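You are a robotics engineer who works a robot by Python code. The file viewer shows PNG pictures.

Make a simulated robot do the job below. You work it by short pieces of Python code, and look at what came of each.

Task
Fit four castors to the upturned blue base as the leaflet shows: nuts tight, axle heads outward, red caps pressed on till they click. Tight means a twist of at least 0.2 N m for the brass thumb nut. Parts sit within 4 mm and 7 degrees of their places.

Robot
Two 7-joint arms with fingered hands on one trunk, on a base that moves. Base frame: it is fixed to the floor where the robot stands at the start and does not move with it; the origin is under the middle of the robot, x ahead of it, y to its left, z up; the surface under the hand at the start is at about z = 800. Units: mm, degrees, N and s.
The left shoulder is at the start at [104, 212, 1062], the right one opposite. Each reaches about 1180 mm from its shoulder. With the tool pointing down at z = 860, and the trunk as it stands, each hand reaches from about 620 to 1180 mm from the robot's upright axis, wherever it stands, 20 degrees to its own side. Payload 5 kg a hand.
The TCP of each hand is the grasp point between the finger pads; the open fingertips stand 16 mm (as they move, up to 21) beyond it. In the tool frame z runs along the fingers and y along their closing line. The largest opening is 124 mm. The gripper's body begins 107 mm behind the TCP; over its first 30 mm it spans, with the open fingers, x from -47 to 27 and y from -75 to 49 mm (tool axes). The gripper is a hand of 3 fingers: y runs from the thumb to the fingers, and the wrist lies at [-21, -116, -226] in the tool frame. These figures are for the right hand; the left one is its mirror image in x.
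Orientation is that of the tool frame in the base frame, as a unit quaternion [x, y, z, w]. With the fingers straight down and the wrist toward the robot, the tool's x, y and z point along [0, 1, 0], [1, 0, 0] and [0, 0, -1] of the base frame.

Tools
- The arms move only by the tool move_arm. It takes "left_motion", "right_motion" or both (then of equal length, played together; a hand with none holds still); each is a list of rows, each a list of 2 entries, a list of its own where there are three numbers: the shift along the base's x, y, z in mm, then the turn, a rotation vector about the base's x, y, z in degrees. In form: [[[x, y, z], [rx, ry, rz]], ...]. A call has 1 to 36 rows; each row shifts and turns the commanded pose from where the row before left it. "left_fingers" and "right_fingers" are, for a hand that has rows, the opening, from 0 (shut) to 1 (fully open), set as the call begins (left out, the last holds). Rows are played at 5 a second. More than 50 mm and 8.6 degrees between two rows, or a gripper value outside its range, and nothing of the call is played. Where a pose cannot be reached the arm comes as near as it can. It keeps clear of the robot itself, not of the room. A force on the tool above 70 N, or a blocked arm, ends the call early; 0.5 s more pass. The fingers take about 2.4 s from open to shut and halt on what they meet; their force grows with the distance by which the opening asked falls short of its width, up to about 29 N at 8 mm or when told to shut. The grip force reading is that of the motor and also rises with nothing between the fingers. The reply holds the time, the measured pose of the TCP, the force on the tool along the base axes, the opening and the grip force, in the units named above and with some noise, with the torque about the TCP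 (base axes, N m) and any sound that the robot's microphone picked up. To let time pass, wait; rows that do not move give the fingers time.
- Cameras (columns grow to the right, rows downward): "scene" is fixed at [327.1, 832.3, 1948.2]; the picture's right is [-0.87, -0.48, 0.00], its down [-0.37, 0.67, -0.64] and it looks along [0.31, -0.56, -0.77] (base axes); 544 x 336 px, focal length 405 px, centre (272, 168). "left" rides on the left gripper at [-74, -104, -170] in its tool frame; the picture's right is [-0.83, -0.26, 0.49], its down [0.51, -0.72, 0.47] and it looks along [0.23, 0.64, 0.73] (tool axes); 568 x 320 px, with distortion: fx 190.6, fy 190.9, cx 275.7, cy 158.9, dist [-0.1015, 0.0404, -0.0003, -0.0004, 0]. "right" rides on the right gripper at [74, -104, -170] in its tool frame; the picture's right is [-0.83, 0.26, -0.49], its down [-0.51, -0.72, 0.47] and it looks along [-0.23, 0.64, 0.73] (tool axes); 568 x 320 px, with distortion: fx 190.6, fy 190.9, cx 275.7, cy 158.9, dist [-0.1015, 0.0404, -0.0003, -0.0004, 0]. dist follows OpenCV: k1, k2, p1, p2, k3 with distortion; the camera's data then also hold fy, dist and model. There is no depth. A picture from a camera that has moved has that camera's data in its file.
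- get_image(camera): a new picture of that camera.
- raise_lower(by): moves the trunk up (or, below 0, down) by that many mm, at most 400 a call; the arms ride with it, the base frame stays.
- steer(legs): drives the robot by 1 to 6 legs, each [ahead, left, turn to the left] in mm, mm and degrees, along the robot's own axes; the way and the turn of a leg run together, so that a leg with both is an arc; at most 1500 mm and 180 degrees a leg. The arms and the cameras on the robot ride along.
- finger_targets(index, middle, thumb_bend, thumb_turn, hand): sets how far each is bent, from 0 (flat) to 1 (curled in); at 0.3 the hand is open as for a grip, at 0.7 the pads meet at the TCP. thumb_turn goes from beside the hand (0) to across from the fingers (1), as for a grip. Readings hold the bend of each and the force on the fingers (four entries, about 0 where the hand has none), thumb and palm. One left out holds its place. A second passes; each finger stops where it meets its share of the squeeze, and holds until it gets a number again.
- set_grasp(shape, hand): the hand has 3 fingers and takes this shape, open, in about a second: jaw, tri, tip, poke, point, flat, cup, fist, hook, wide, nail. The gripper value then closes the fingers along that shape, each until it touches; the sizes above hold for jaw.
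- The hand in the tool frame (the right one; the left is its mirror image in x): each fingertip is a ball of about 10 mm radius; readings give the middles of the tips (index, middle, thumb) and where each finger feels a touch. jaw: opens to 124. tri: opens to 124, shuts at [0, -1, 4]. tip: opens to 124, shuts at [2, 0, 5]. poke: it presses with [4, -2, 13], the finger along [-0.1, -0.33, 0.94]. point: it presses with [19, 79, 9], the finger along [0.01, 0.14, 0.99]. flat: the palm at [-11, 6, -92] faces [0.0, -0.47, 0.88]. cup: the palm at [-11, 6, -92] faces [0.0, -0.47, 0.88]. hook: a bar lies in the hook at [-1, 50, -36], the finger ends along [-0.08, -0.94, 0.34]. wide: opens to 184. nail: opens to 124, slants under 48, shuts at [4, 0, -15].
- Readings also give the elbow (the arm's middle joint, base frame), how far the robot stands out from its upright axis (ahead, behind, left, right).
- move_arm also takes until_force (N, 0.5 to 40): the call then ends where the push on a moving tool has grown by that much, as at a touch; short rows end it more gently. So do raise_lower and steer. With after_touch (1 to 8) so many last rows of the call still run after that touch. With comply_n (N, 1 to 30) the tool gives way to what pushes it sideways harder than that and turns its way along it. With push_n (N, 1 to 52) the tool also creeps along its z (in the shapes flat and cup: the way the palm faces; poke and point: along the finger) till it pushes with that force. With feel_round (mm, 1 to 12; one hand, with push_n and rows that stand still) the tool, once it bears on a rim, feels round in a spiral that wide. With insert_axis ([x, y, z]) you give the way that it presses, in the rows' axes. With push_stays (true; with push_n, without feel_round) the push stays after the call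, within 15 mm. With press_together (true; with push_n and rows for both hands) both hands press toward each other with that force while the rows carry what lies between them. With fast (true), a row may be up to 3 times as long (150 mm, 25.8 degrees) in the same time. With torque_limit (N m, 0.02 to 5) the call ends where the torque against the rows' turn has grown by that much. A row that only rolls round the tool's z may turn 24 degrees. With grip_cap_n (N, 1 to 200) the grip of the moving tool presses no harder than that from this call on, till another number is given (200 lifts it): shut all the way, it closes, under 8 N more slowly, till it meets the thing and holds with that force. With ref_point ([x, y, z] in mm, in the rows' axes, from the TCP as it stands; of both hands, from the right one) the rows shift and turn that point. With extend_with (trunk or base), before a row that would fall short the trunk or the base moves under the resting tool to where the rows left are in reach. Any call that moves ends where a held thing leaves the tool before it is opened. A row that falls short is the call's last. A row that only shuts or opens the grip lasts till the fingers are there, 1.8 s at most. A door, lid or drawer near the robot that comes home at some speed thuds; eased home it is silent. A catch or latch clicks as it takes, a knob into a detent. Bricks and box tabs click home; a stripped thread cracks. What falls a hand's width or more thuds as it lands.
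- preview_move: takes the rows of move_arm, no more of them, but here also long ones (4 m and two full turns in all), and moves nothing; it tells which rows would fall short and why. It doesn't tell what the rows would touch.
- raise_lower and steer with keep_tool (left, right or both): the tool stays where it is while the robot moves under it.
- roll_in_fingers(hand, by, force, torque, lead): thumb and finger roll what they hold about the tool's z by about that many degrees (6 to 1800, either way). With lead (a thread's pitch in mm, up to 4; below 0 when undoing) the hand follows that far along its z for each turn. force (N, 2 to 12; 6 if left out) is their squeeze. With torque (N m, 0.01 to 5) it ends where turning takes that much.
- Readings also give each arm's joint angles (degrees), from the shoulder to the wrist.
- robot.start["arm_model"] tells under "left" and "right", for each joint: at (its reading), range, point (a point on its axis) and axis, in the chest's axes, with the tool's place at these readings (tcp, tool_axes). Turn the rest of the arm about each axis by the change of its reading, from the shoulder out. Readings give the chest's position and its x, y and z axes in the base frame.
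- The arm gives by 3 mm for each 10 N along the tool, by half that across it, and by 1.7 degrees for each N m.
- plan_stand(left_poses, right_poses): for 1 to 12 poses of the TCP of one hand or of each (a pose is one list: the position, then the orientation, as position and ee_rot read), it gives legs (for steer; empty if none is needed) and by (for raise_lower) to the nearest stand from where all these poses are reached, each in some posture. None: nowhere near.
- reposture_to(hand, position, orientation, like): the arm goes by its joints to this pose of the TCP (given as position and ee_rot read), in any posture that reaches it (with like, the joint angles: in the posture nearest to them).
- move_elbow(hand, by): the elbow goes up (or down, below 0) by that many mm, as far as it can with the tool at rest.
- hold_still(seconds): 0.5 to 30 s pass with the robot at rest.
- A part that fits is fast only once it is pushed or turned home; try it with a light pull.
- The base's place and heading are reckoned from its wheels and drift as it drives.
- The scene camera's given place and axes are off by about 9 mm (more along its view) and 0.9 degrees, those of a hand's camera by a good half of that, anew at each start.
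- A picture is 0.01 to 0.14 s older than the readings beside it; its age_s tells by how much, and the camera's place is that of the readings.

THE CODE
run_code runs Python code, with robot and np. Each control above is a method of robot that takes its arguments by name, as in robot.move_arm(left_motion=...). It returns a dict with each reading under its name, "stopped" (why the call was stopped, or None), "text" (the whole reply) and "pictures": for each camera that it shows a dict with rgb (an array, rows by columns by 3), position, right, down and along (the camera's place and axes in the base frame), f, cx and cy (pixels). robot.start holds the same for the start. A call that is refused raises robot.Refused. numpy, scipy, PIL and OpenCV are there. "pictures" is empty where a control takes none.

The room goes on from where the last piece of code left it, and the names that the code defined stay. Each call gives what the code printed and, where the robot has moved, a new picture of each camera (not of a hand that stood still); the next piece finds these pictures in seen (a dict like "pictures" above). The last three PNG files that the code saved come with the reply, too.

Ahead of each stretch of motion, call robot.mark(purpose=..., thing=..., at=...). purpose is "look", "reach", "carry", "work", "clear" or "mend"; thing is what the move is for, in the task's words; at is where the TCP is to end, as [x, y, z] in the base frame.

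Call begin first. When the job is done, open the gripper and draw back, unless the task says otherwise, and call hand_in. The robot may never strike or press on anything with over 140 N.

Request:
begin()

```text
The code runs in /workdir/runs/start0.
time: 0.0
left_position: [802.6, 286.7, 1053.6]
left_ee_rot: [0.707, 0.708, 0.0, -0.001]
left_ft_force: [-0.3, -0.1, -0.1]
left_moment: [-0.02, -0.03, 0.0]
left_gripper_width: 123.5
left_finger_force: 0.0
left_shape: jaw
left_bend: [0.3, 0.3, 0.3, 0.97]
left_finger forces: [0.0, 0.0, 0.1, 0.1, 0.0, 0.0]
left_fingertips: [[-9.3, 70.8, 3.6], [15.5, 70.9, 5.1], [0.2, -72.2, 2.0]]
left_joint angles: [102.1, 34.0, -20.1, 103.0, 43.6, -115.2, 26.4]
left_elbow: [484.9, 470.1, 918.2]
right_position: [590.5, -378.7, 1050.7]
right_ee_rot: [0.708, 0.707, 0.0, 0.0]
right_ft_force: [0.1, 0.6, 0.5]
right_moment: [0.0, -0.02, 0.0]
right_gripper_width: 123.3
right_finger_force: 0.0
right_shape: jaw
right_bend: [0.3, 0.3, 0.3, 0.97]
right_finger forces: [0.1, 0.0, 0.0, 0.0, 0.1, 0.0]
right_fingertips: [[8.7, 71.2, 4.5], [-15.8, 72.3, 4.8], [-0.2, -72.3, 1.3]]
right_joint angles: [92.1, 72.1, -16.1, 128.0, -102.1, 102.3, -138.0]
right_elbow: [251.8, -665.5, 999.5]
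trunk travel left (down, up): [-250.0, 313.0]
robot x, y, heading: [-2.6, -0.6, -0.3]
stands out: [899.0, 300.0, 562.0, 757.0]
chest position: [88.8, 0.2, 1073.1]
chest axes: [[0.7945, 0.0, -0.6072], [0.0, 1.0, 0.0], [0.6072, 0.0, 0.7945]]
at 0 s; pictures: scene, right, left
```

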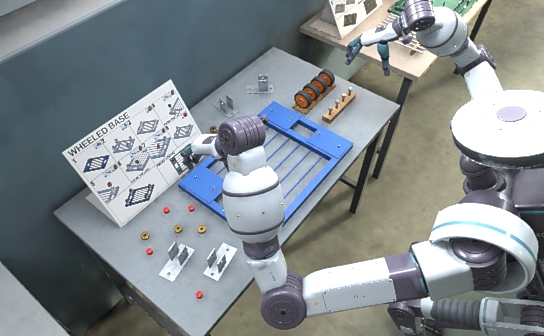

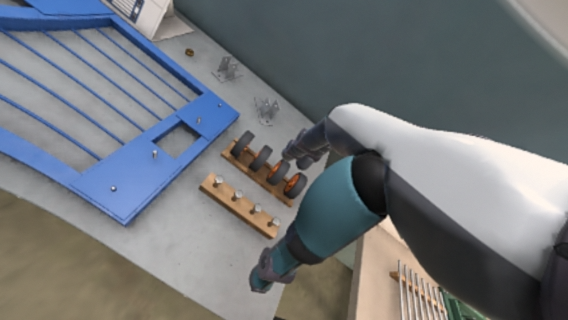

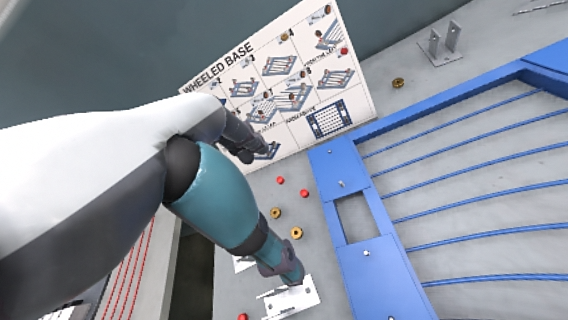

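```python
import numpy as np, cv2, json
from PIL import Image
print(robot.start.keys())
P=robot.start['pictures']
for k,v in P.items():
    print(k,{a:(b if a!='rgb' else b.shape) for a,b in v.items()})
def save(img,name,s=3,box=None):
    im=Image.fromarray(img.astype(np.uint8))
    if box: im=im.crop(box)
    im=im.resize((int(im.width*s),int(im.height*s)),Image.LANCZOS)
    im.save(name)
save(P['scene']['rgb'],'s.png',3)
save(P['left']['rgb'],'l.png',3)
save(P['right']['rgb'],'r.png',3)
print(robot.start['arm_model'])
```

```text
dict_keys(['stopped', 'text', 'time', 'left_position', 'left_ee_rot', 'left_ft_force', 'left_moment', 'left_gripper_width', 'left_finger_force', 'left_shape', 'left_bend', 'left_finger forces', 'left_fingertips', 'left_joint angles', 'left_elbow', 'right_position', 'right_ee_rot', 'right_ft_force', 'right_moment', 'right_gripper_width', 'right_finger_force', 'right_shape', 'right_bend', 'right_finger forces', 'right_fingertips', 'right_joint angles', 'right_elbow', 'trunk travel left (down, up)', 'robot x, y, heading', 'stands out', 'chest position', 'chest axes', 'pictures', 'arm_model'])
scene {'position': array([ 327.1,  832.3, 1948.2]), 'right': array([-0.8747, -0.4847,  0.    ]), 'down': array([-0.3737,  0.6744, -0.6368]), 'along': array([ 0.3087, -0.557 , -0.771 ]), 'f': 405.0, 'cx': 272.0, 'cy': 168.0, 'age_s': 0.023, 'rgb': (336, 544, 3)}
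right {'position': array([ 488.3, -305. , 1222.9]), 'right': array([ 0.2605, -0.8302,  0.493 ]), 'down': array([-0.7215, -0.5066, -0.4719]), 'along': array([ 0.6415, -0.2328, -0.7309]), 'f': 190.6, 'cx': 275.7, 'cy': 158.9, 'fy': 190.9, 'dist': array([-0.1015,  0.0404, -0.0003, -0.0004,  0.    ]), 'model': 'radial', 'age_s': 0.048, 'rgb': (320, 568, 3)}
left {'position': array([ 699.7,  213.4, 1222.5]), 'right': array([-0.2616, -0.8301, -0.4925]), 'down': array([-0.722 ,  0.507 , -0.4709]), 'along': array([ 0.6405,  0.2324, -0.7319]), 'f': 190.6, 'cx': 275.7, 'cy': 158.9, 'fy': 190.9, 'dist': array([-0.1015,  0.0404, -0.0003, -0.0004,  0.    ]), 'model': 'radial', 'age_s': 0.022, 'rgb': (320, 568, 3)}
{'left': {'at': [102.09, 34.01, -20.06, 103.0, 43.64, -115.17, 26.44], 'range': [[-66.0, 170.0], [-23.0, 147.0], [-147.0, 147.0], [2.0, 144.0], [-164.0, 164.0], [-115.0, 115.0], [-172.0, 172.0]], 'point': [[20.0, 127.9, 0.0], [20.0, 211.7, 0.0], [136.3, 292.0, 24.9], [407.4, 469.1, 117.5], [408.7, 429.5, 257.8], [351.2, 308.5, 526.5], [404.2, 308.5, 511.7]], 'axis': [[0.0, -1.0, 0.0], [-0.2094, 0.0, 0.9778], [-0.8105, -0.5594, -0.1736], [0.5856, -0.7786, -0.2253], [0.1913, 0.4029, -0.895], [-0.1198, -0.8955, -0.4287], [-0.9631, -0.0001, 0.2693]], 'slides': [False, False, False, False, False, False, False], 'tcp': [580.1, 287.2, 417.6], 'tool_axes': [[-0.0001, 1.0, -0.0001], [0.7946, 0.0001, 0.6071], [0.6071, 0.0, -0.7946]]}, 'right': {'at': [92.14, 72.12, -16.13, 128.05, -102.12, 102.27, -138.03], 'range': [[-66.0, 170.0], [-23.0, 147.0], [-147.0, 147.0], [2.0, 144.0], [-164.0, 164.0], [-115.0, 115.0], [-172.0, 172.0]], 'point': [[20.0, -128.0, 0.0], [20.0, -211.7, 0.0], [64.0, -348.3, 1.6], [175.0, -664.0, 40.3], [187.4, -596.6, 169.0], [184.6, -400.3, 396.3], [237.5, -400.3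, 381.5]], 'axis': [[0.0, -1.0, 0.0], [0.0374, 0.0, -0.9993], [0.3068, -0.9517, 0.0115], [-0.924, -0.295, 0.2434], [-0.0094, 0.6537, 0.7567], [-0.1798, 0.7433, -0.6444], [0.9632, 0.0, -0.2688]], 'slides': [False, False, False, False, False, False, False], 'tcp': [413.5, -379.0, 287.5], 'tool_axes': [[0.0, 1.0, -0.0003], [0.7943, 0.0002, 0.6075], [0.6075, -0.0002, -0.7943]]}}
at 0 s; pictures: s.png, l.png, r.png
```

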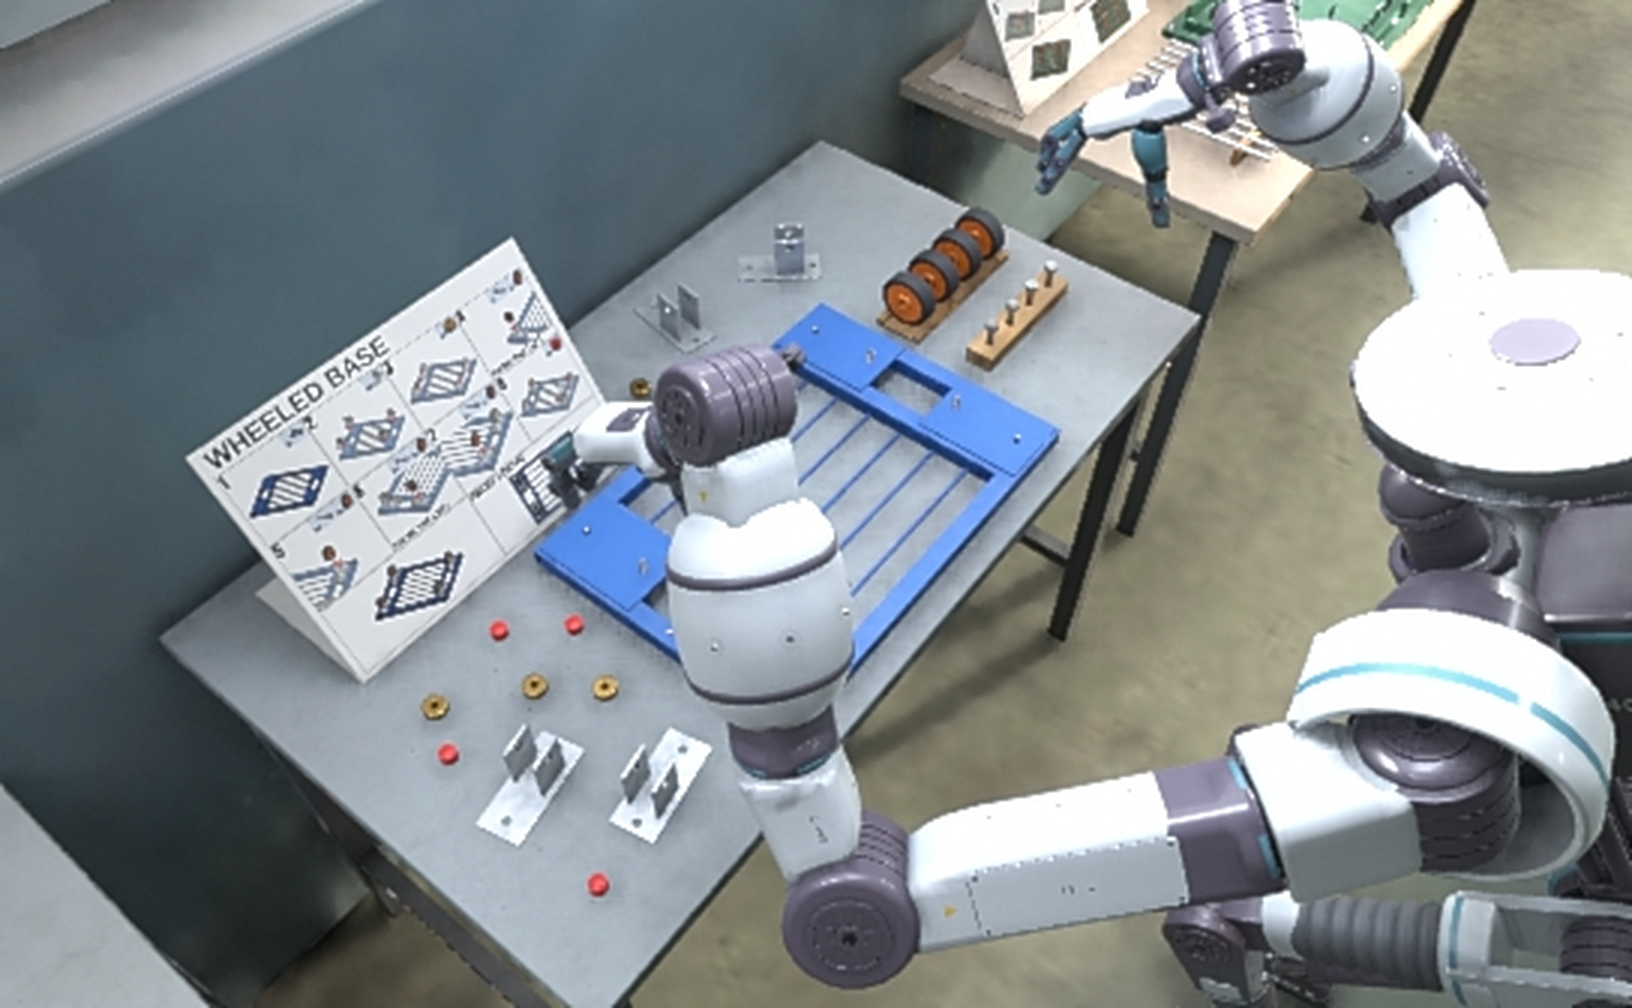

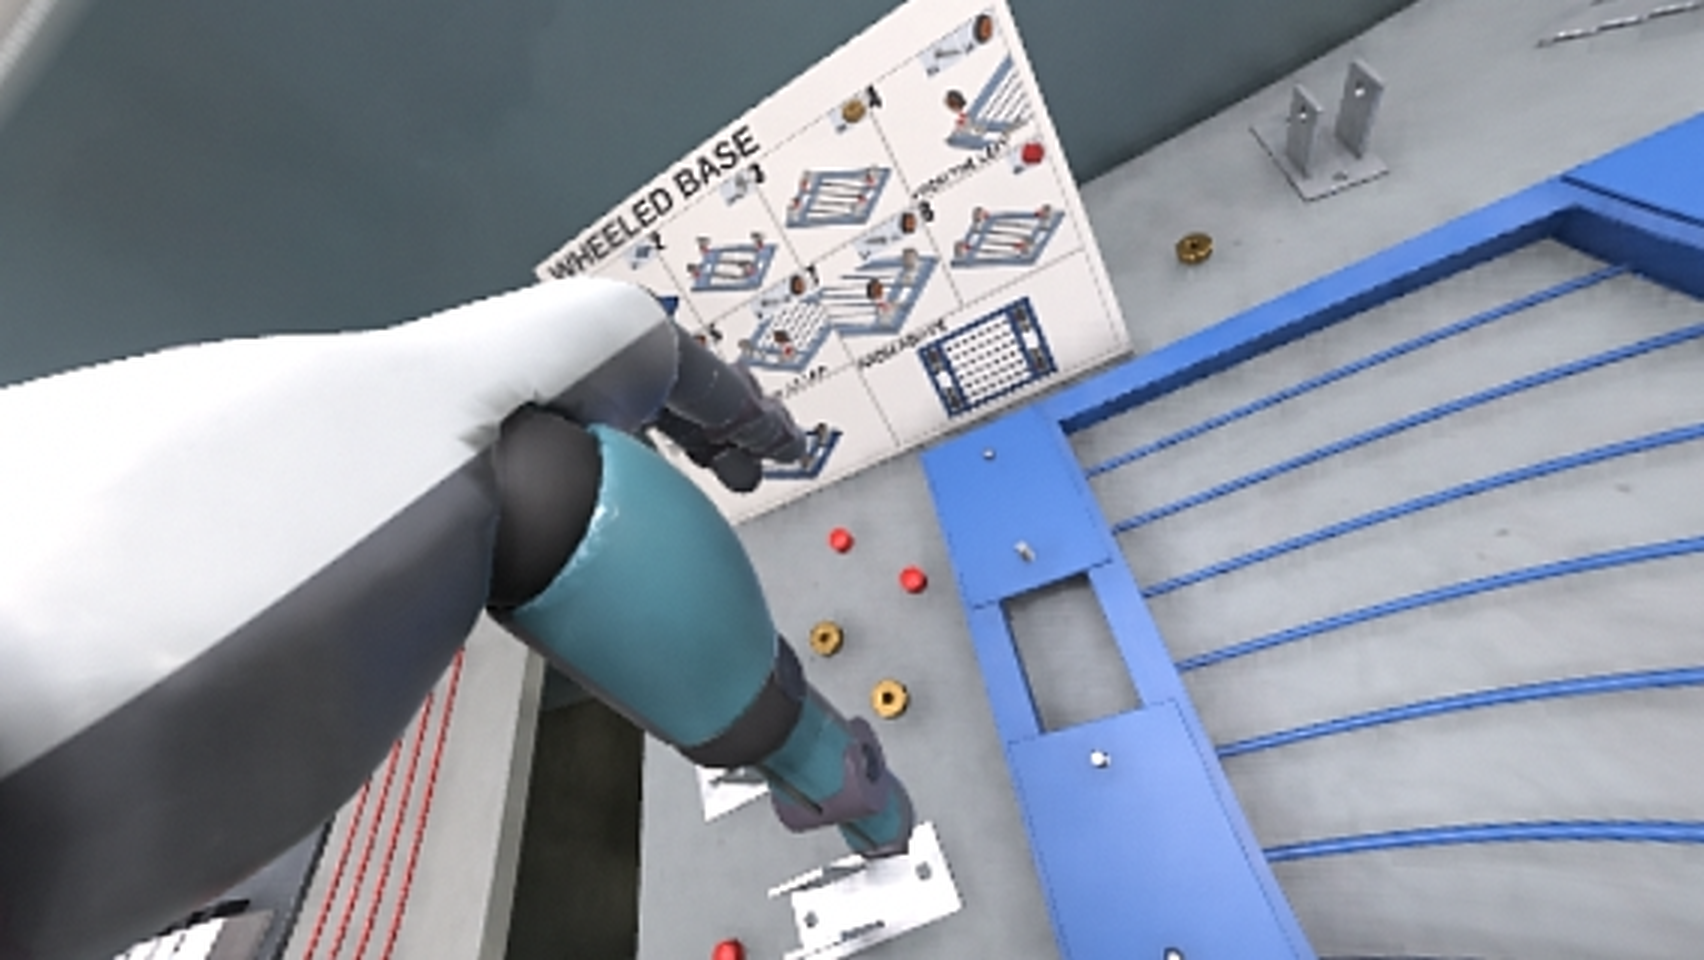

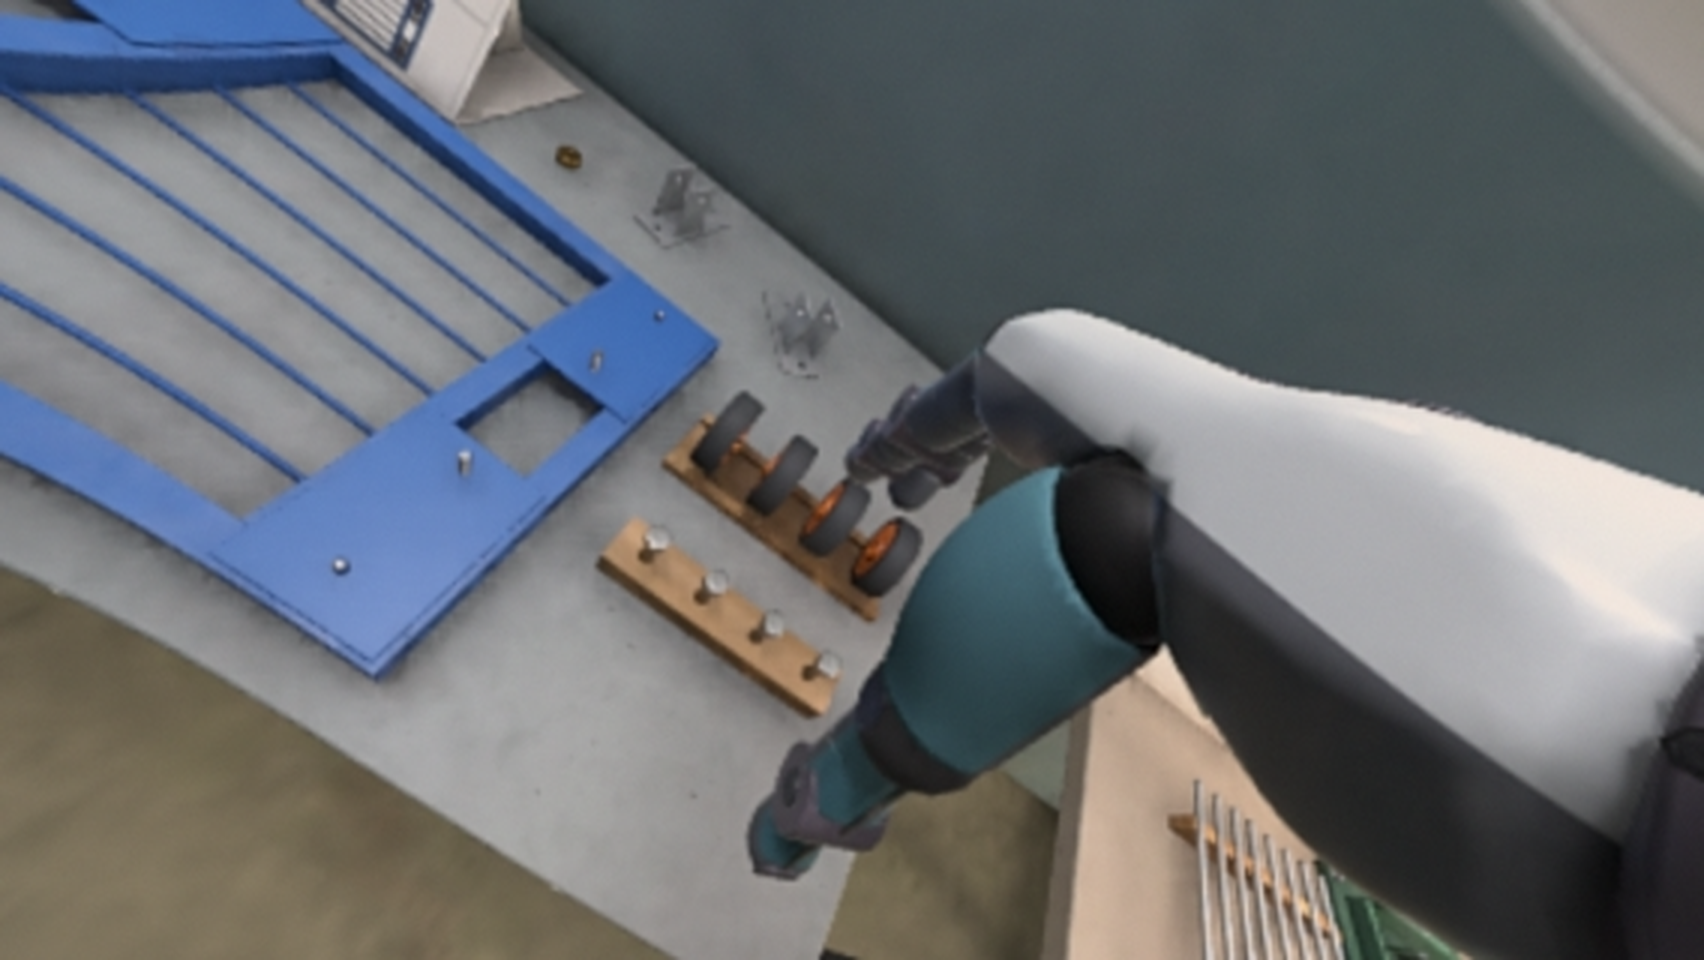

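```python
def avg(cam,n=8):
    ims=[];
    for i in range(n):
        r=robot.get_image(camera=cam)
        p=r['pictures'][cam]
        ims.append(p['rgb'].astype(np.float32))
    q=dict(p); q['rgb']=np.mean(ims,0)
    return q
A={c:avg(c,10) for c in ['scene','left','right']}
print(A['scene']['position'],A['left']['position'],A['right']['position'])
# rectify the leaflet in the scene
src=np.float32([[187,459],[513,237],[660,480],[366,683]])/3
def rect(img,src,W,H):
    M=cv2.getPerspectiveTransform(np.float32(src),np.float32([[0,0],[W,0],[W,H],[0,H]]))
    return cv2.warpPerspective(img,M,(W,H),flags=cv2.INTER_CUBIC)
o=rect(A['scene']['rgb'],src-0.33,1500,1050)
Image.fromarray(np.clip(o,0,255).astype(np.uint8)).save('a.png')
save(A['left']['rgb'],'b.png',8,(175,0,385,180))
```

```text
[ 327.1  832.3 1948.2] [ 699.7  213.4 1222.5] [ 488.3 -305.  1222.9]
at 0 s; pictures: a.png, b.png
```

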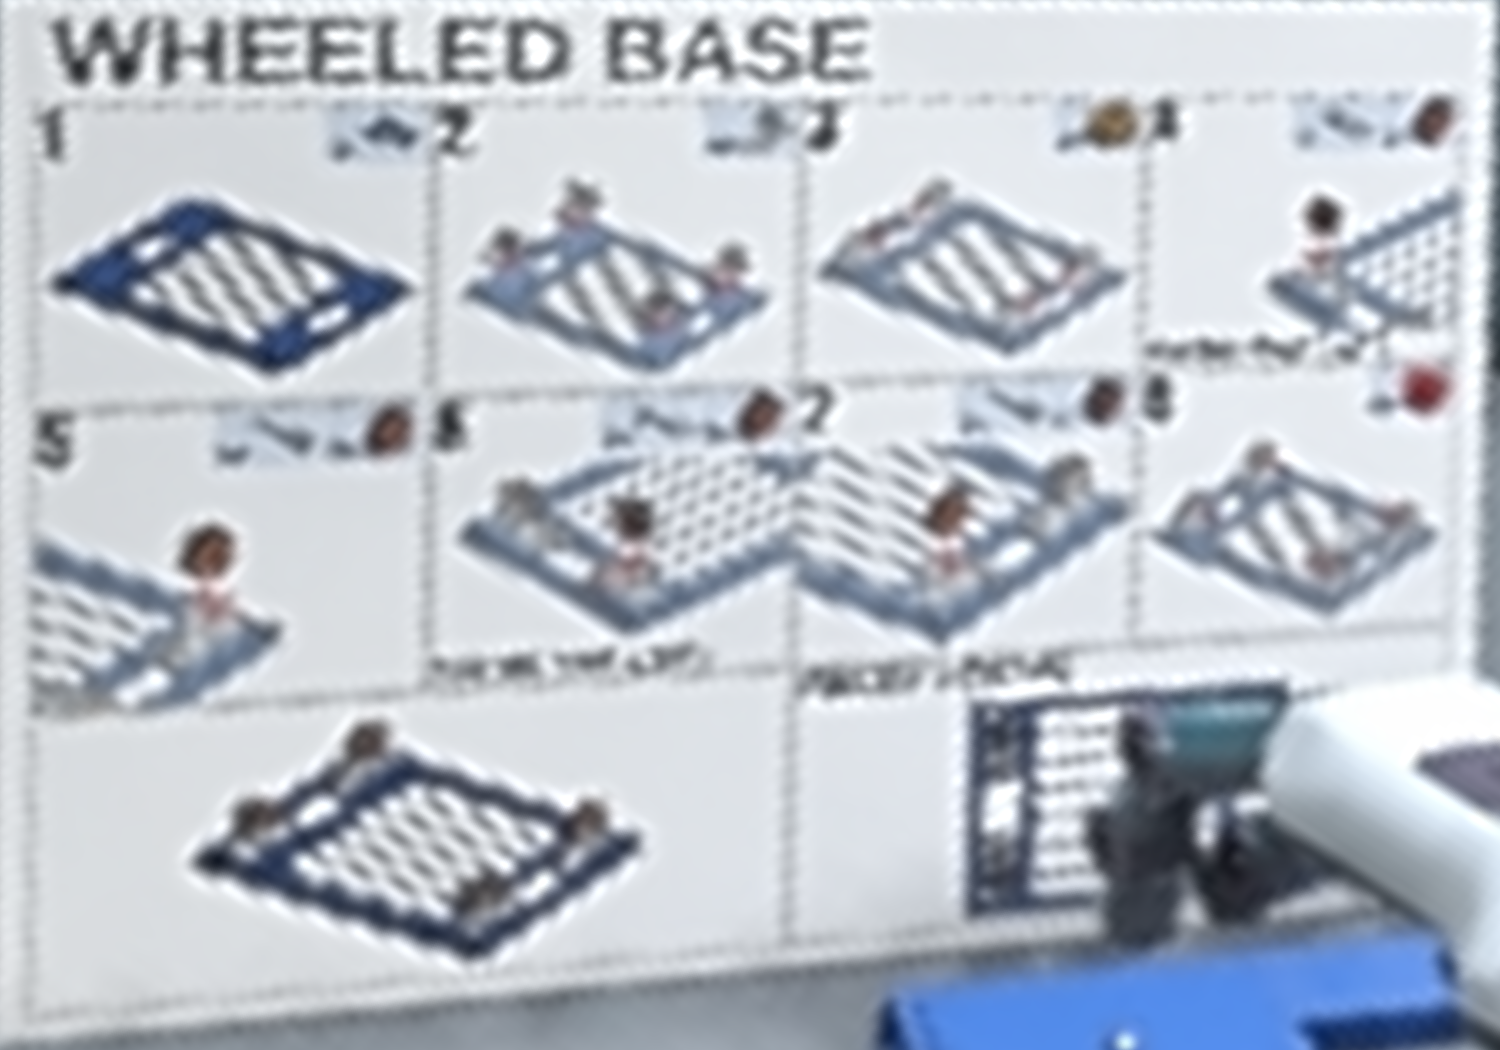

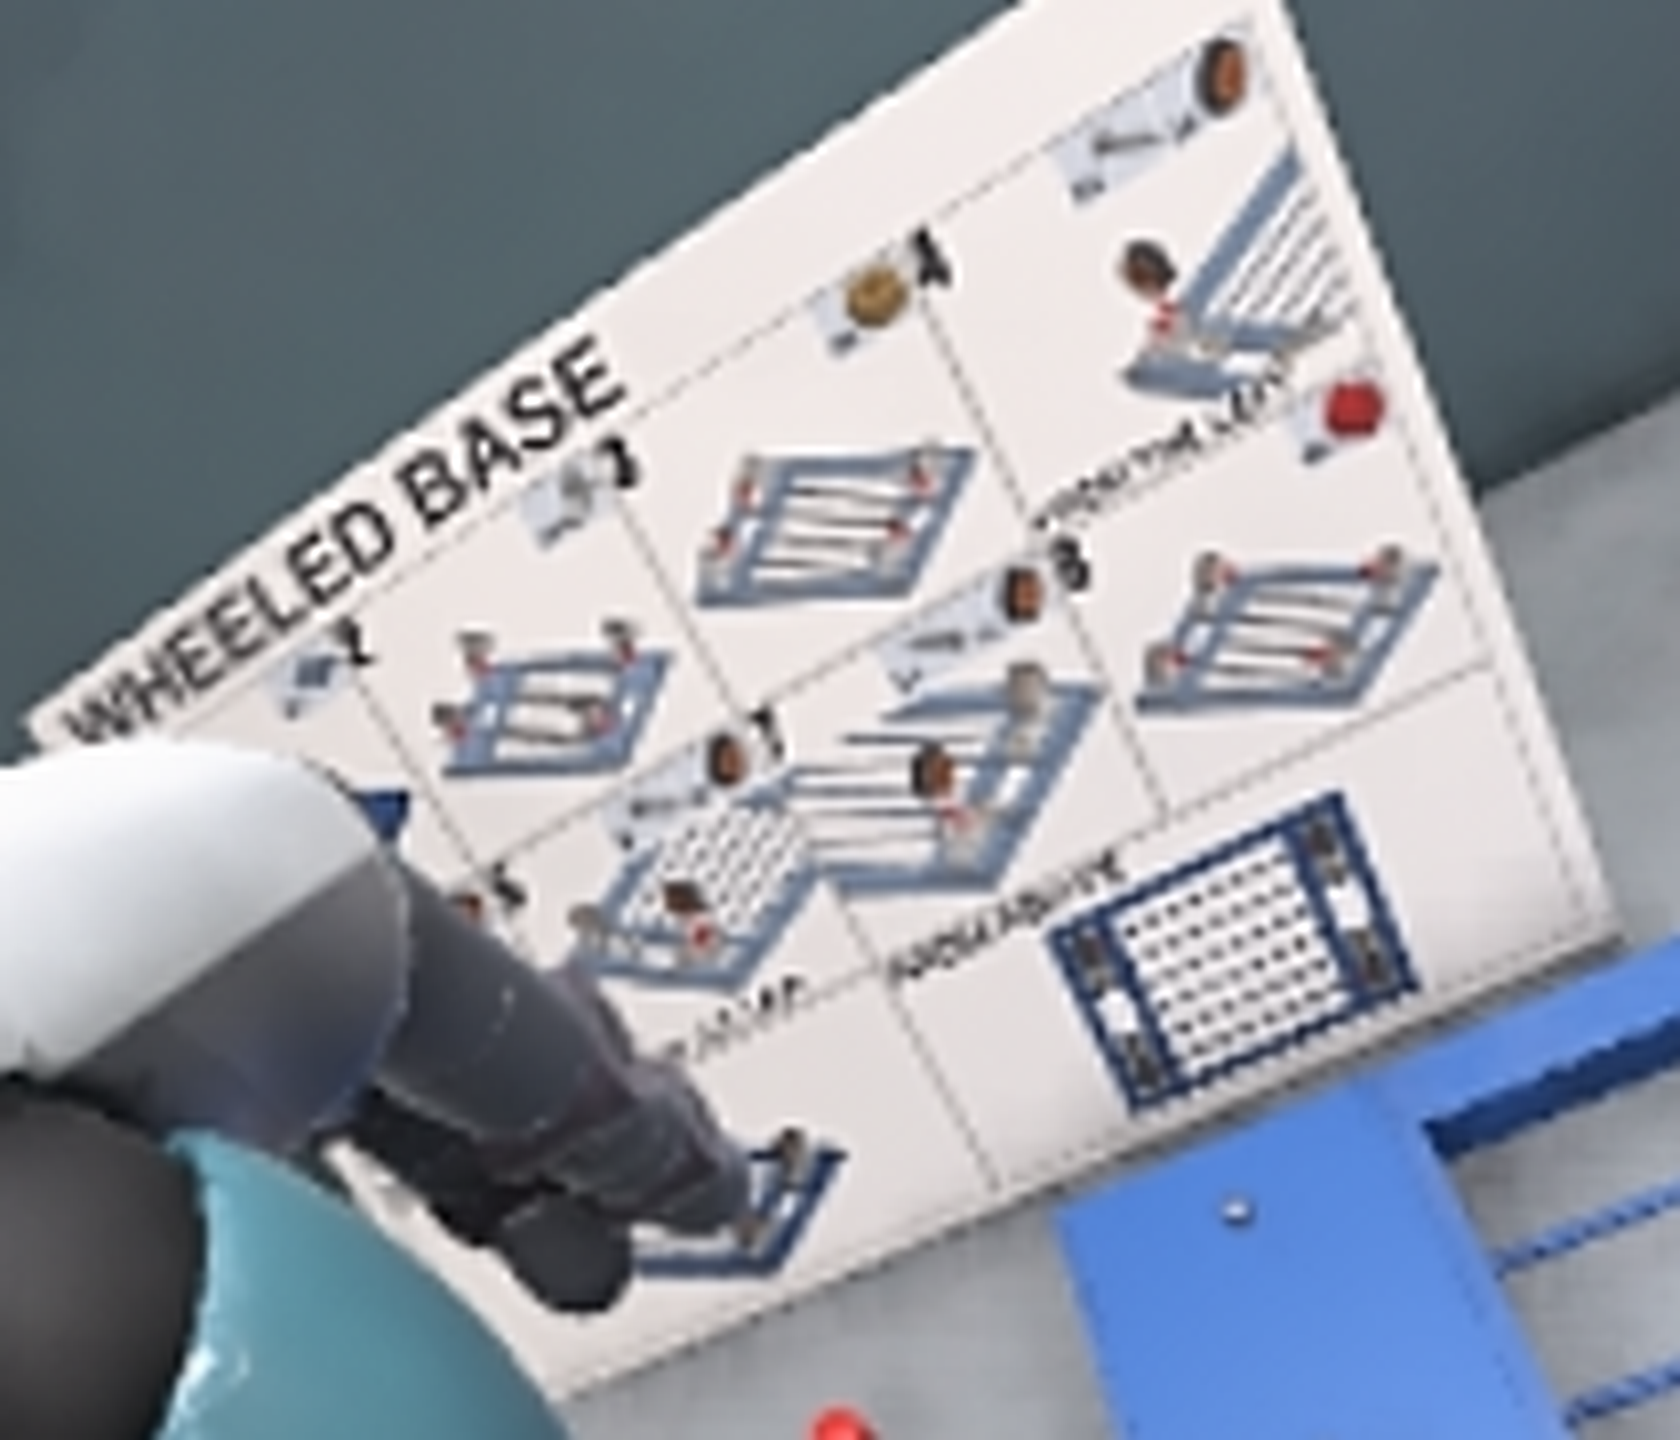

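```python
from scipy.spatial.transform import Rotation as Rot
np.set_printoptions(precision=2,suppress=True,linewidth=160)
def Rc(p):
    M=np.array([p['right'],p['down'],p['along']],float)
    u,s,vt=np.linalg.svd(M); return u@vt
def proj(p,X):
    X=np.asarray(X,float); c=(X-p['position'])@Rc(p).T
    x=c[...,0]/c[...,2]; y=c[...,1]/c[...,2]
    if 'dist' in p:
        k1,k2,p1,p2,k3=p['dist']; r2=x*x+y*y
        d=1+k1*r2+k2*r2*r2
        x,y=x*d+2*p1*x*y+p2*(r2+2*x*x), y*d+p1*(r2+2*y*y)+2*p2*x*y
    u=np.stack([p['f']*x+p['cx'],p.get('fy',p['f'])*y+p['cy']],-1)
    return np.where(c[...,2:3]>1,u,-1e4)
def ray(p,uv):
    xd=(uv[0]-p['cx'])/p['f']; yd=(uv[1]-p['cy'])/p.get('fy',p['f'])
    x,y=xd,yd
    if 'dist' in p:
        k1,k2,p1,p2,k3=p['dist']
        for i in range(60):
            r2=x*x+y*y; d=1+k1*r2+k2*r2*r2
            x,y=(xd-2*p1*x*y-p2*(r2+2*x*x))/d,(yd-p1*(r2+2*y*y)-2*p2*x*y)/d
    v=Rc(p).T@np.array([x,y,1.]); return v/np.linalg.norm(v)
def hit(p,uv,z):
    v=ray(p,uv); o=p['position']; return o+v*(z-o[2])/v[2]
def tri(obs):
    M=np.zeros((3,3)); b=np.zeros(3)
    for p,uv in obs:
        v=ray(p,uv); Q=np.eye(3)-np.outer(v,v); M+=Q; b+=Q@p['position']
    X=np.linalg.solve(M,b)
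    return X,[np.round(proj(p,X)-np.array(uv),1) for p,uv in obs]
def top(p,z,x0,x1,y0,y1,s=2,grid=50,name=None):
    # picture up = +x, picture right = -y
    H=int((x1-x0)*s); W=int((y1-y0)*s)
    xs=x1-(np.arange(H)+.5)/s; ys=y1-(np.arange(W)+.5)/s
    G=np.stack([xs[:,None]+0*ys[None],ys[None]+0*xs[:,None],np.full((H,W),z)],-1)
    uv=proj(p,G).astype(np.float32)
    o=cv2.remap(p['rgb'].astype(np.float32),uv[...,0],uv[...,1],cv2.INTER_CUBIC)
    o=np.clip(o,0,255).astype(np.uint8).copy()
    if grid:
        for x in range(int(np.ceil(x0/grid))*grid,int(x1)+1,grid):
            r=int((x1-x)*s); cv2.putText(o,str(x),(2,r-2),0,0.45,(255,255,0),1)
            for y in range(int(np.ceil(y0/grid))*grid,int(y1)+1,grid):
                c=int((y1-y)*s); cv2.drawMarker(o,(c,r),(255,255,0),0,7,1)
        for y in range(int(np.ceil(y0/grid))*grid,int(y1)+1,grid):
            c=int((y1-y)*s); cv2.putText(o,str(y),(c+2,12),0,0.45,(255,255,0),1)
    if name: Image.fromarray(o).save(name)
    return o
top(A['scene'],800,450,1150,-450,800,1.4,name='a.png')
top(A['left'],800,450,1150,-450,800,1.4,name='b.png')
top(A['right'],800,450,1150,-450,800,1.4,name='c.png');
```

```text
at 0 s; pictures: a.png, b.png, c.png
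```

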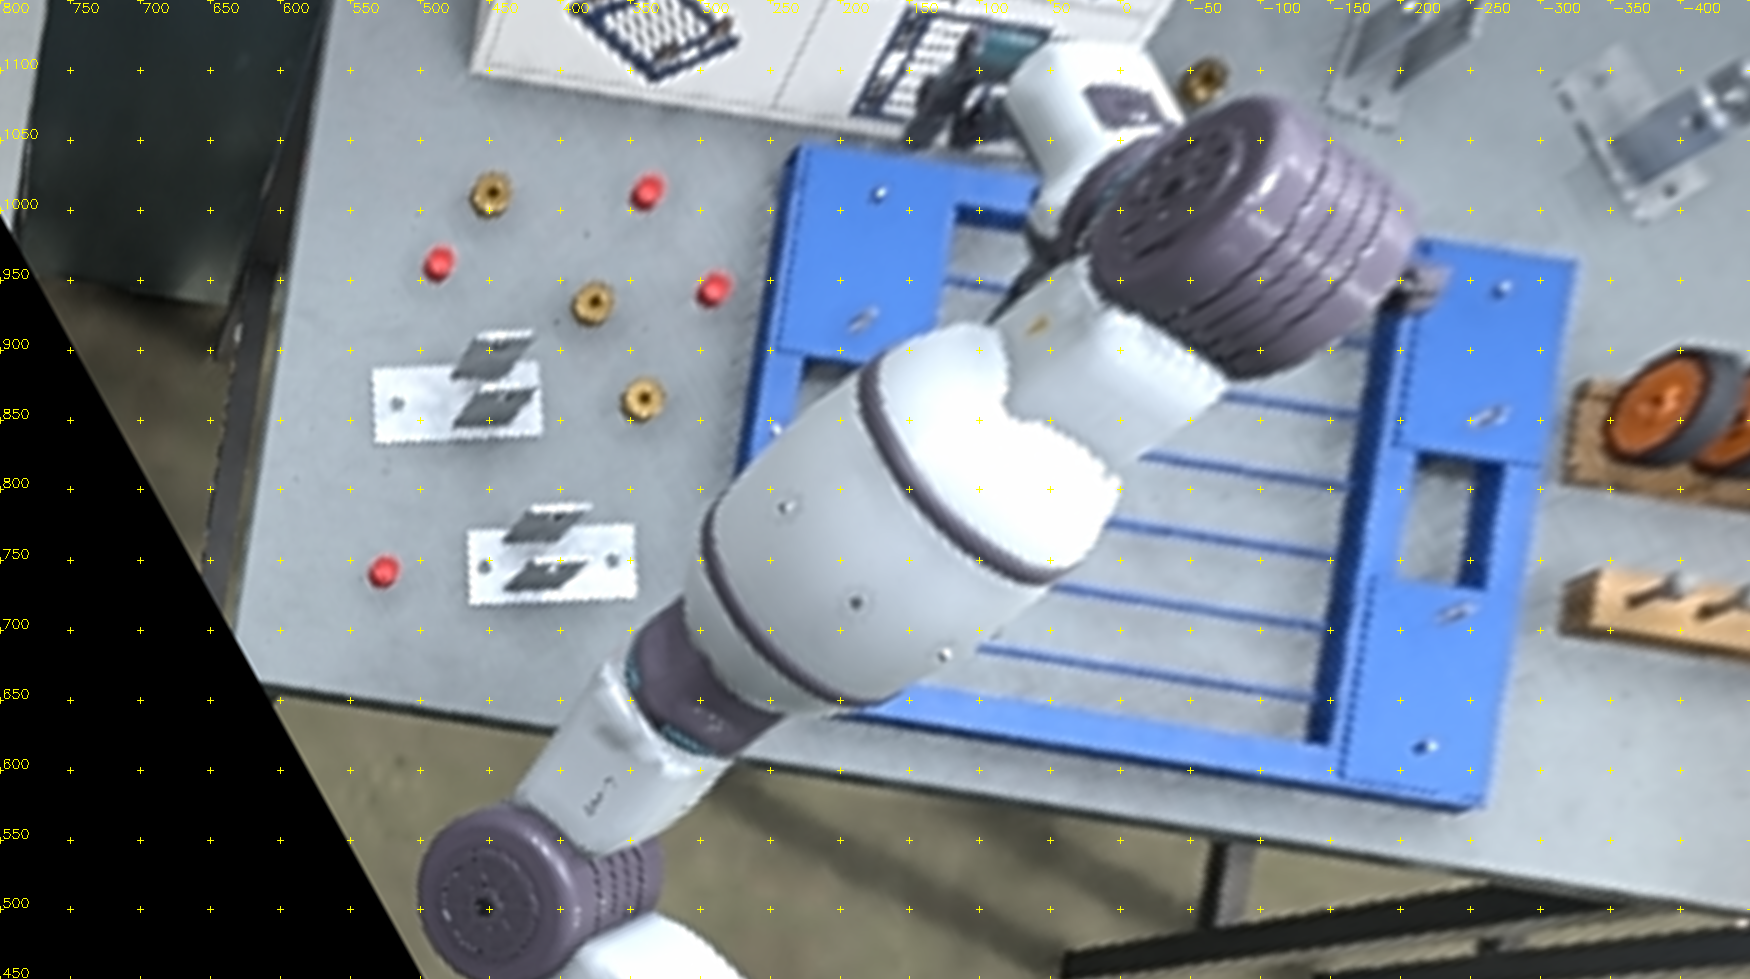

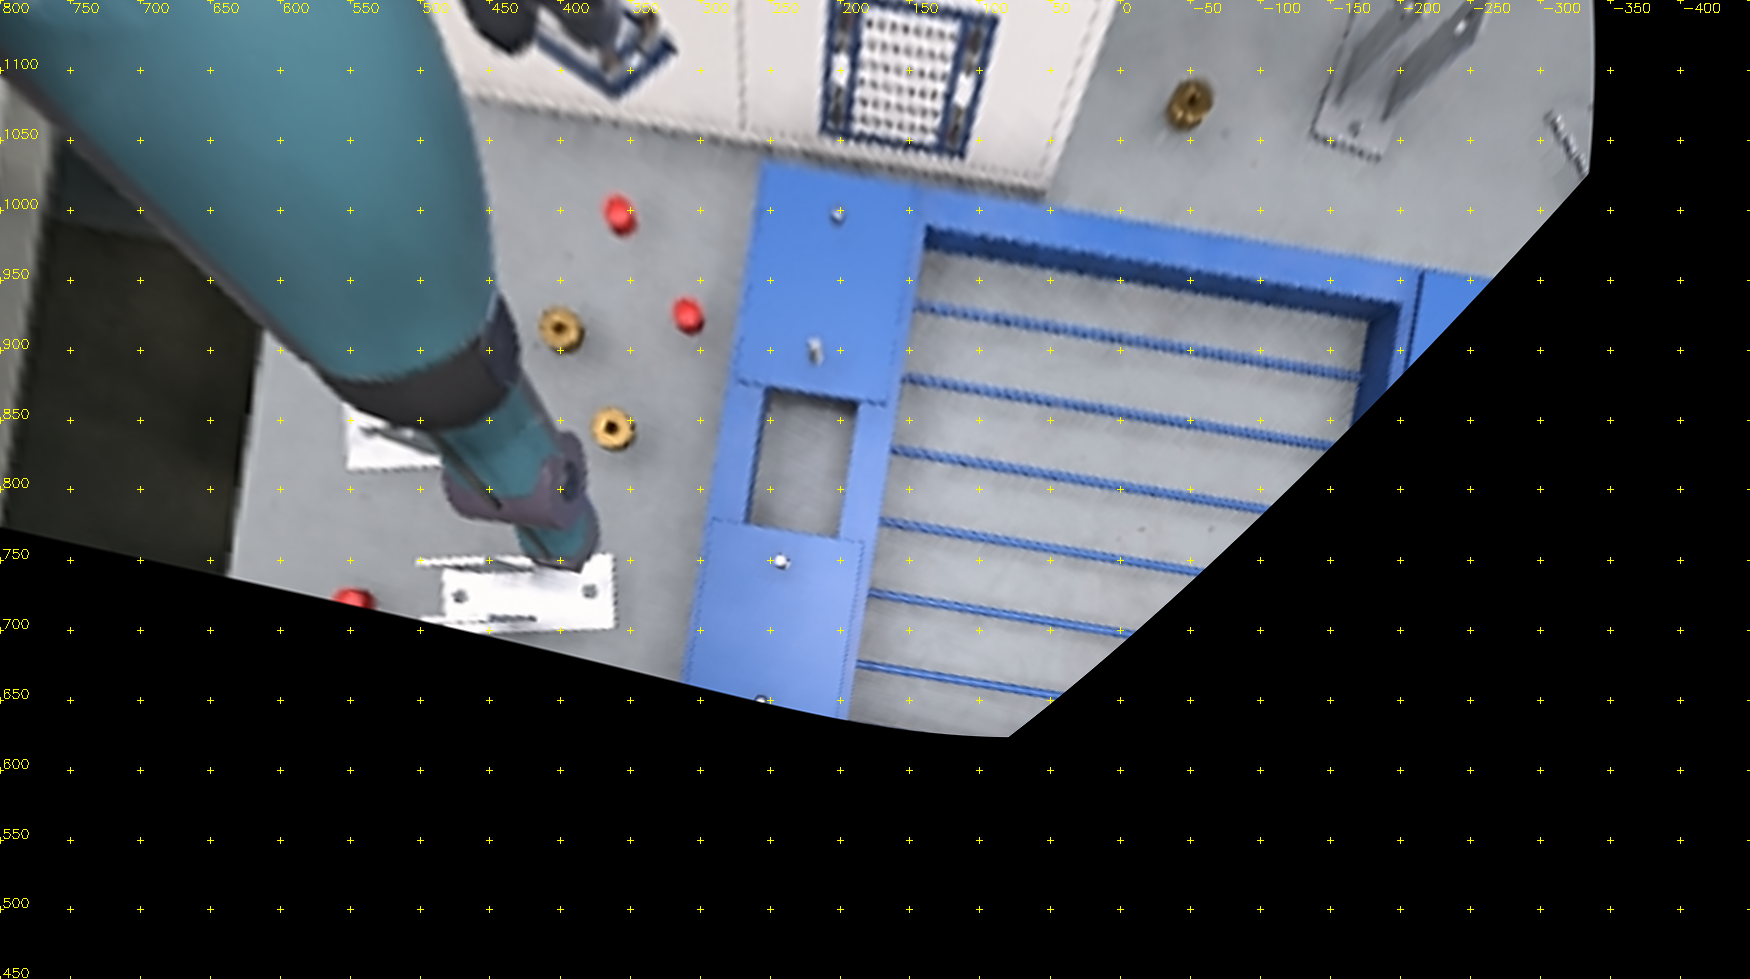

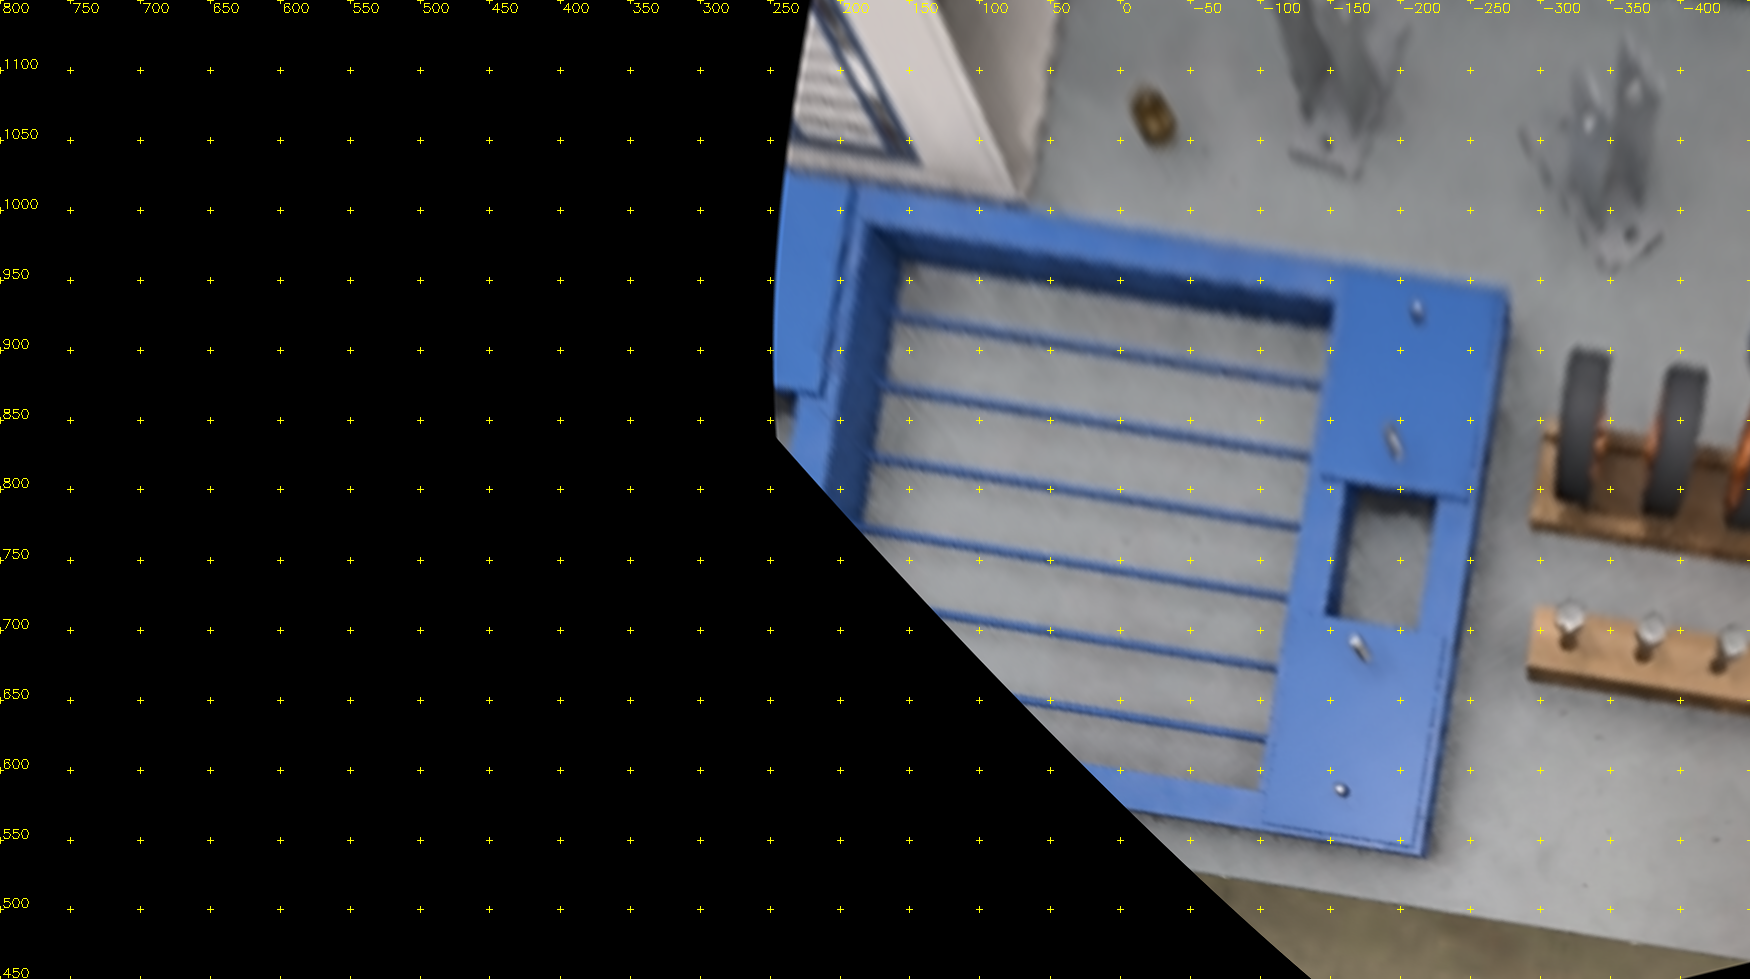

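```python
def zoom(p,box,s=10,name=None,pts=None,lines=None,gain=None,tick=10):
    x0,y0,x1,y1=[int(round(b)) for b in box]
    img=p['rgb'].astype(np.float32)
    W=(x1-x0)*s;H=(y1-y0)*s
    mx=(x0+(np.arange(W)+.5)/s-.5)[None]+np.zeros((H,1)); my=(y0+(np.arange(H)+.5)/s-.5)[:,None]+np.zeros((1,W))
    o=cv2.remap(img,mx.astype(np.float32),my.astype(np.float32),cv2.INTER_CUBIC)
    if gain:
        lo,hi=np.percentile(o,[0.5,99.8]); o=(o-lo)/(hi-lo)*255
    o=np.clip(o,0,255).astype(np.uint8).copy()
    f=lambda u:(int(round(((u[0]-x0+.5)*s-.5)*16)),int(round(((u[1]-y0+.5)*s-.5)*16)))
    if tick:
        for x in range(-(-x0//tick)*tick,x1,tick):
            c=int((x-x0+.5)*s); cv2.line(o,(c,0),(c,6),(255,255,0),1); cv2.putText(o,str(x),(c-12,18),0,0.4,(255,255,0),1)
        for y in range(-(-y0//tick)*tick,y1,tick):
            r=int((y-y0+.5)*s); cv2.line(o,(0,r),(6,r),(255,255,0),1); cv2.putText(o,str(y),(8,r+4),0,0.4,(255,255,0),1)
    if pts is not None:
        for u in pts:
            if abs(u[0])<3000: cv2.circle(o,f(u),32,(255,0,255),-1,cv2.LINE_AA,4)
    if lines is not None:
        for L in lines:
            L=np.asarray(L)
            if np.abs(L).max()<3000: cv2.polylines(o,[np.int32([f(u) for u in L])],False,(0,255,0),1,cv2.LINE_AA,4)
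    if name: Image.fromarray(o).save(name)
    return o
def mosaic(ims,name,cols=2):
    h=max(i.shape[0] for i in ims); w=max(i.shape[1] for i in ims)
    rows=-(-len(ims)//cols); o=np.zeros((rows*(h+4),cols*(w+4),3),np.uint8)
    for k,i in enumerate(ims):
        r,c=divmod(k,cols); o[r*(h+4):r*(h+4)+i.shape[0],c*(w+4):c*(w+4)+i.shape[1]]=i
    Image.fromarray(o).save(name)
zoom(A['scene'],(130,165,250,305),9,'a.png')
zoom(A['scene'],(200,60,365,165),10,'b.png')
zoom(A['right'],(100,40,315,245),6,'c.png');
```

```text
at 0 s; pictures: a.png, b.png, c.png
```

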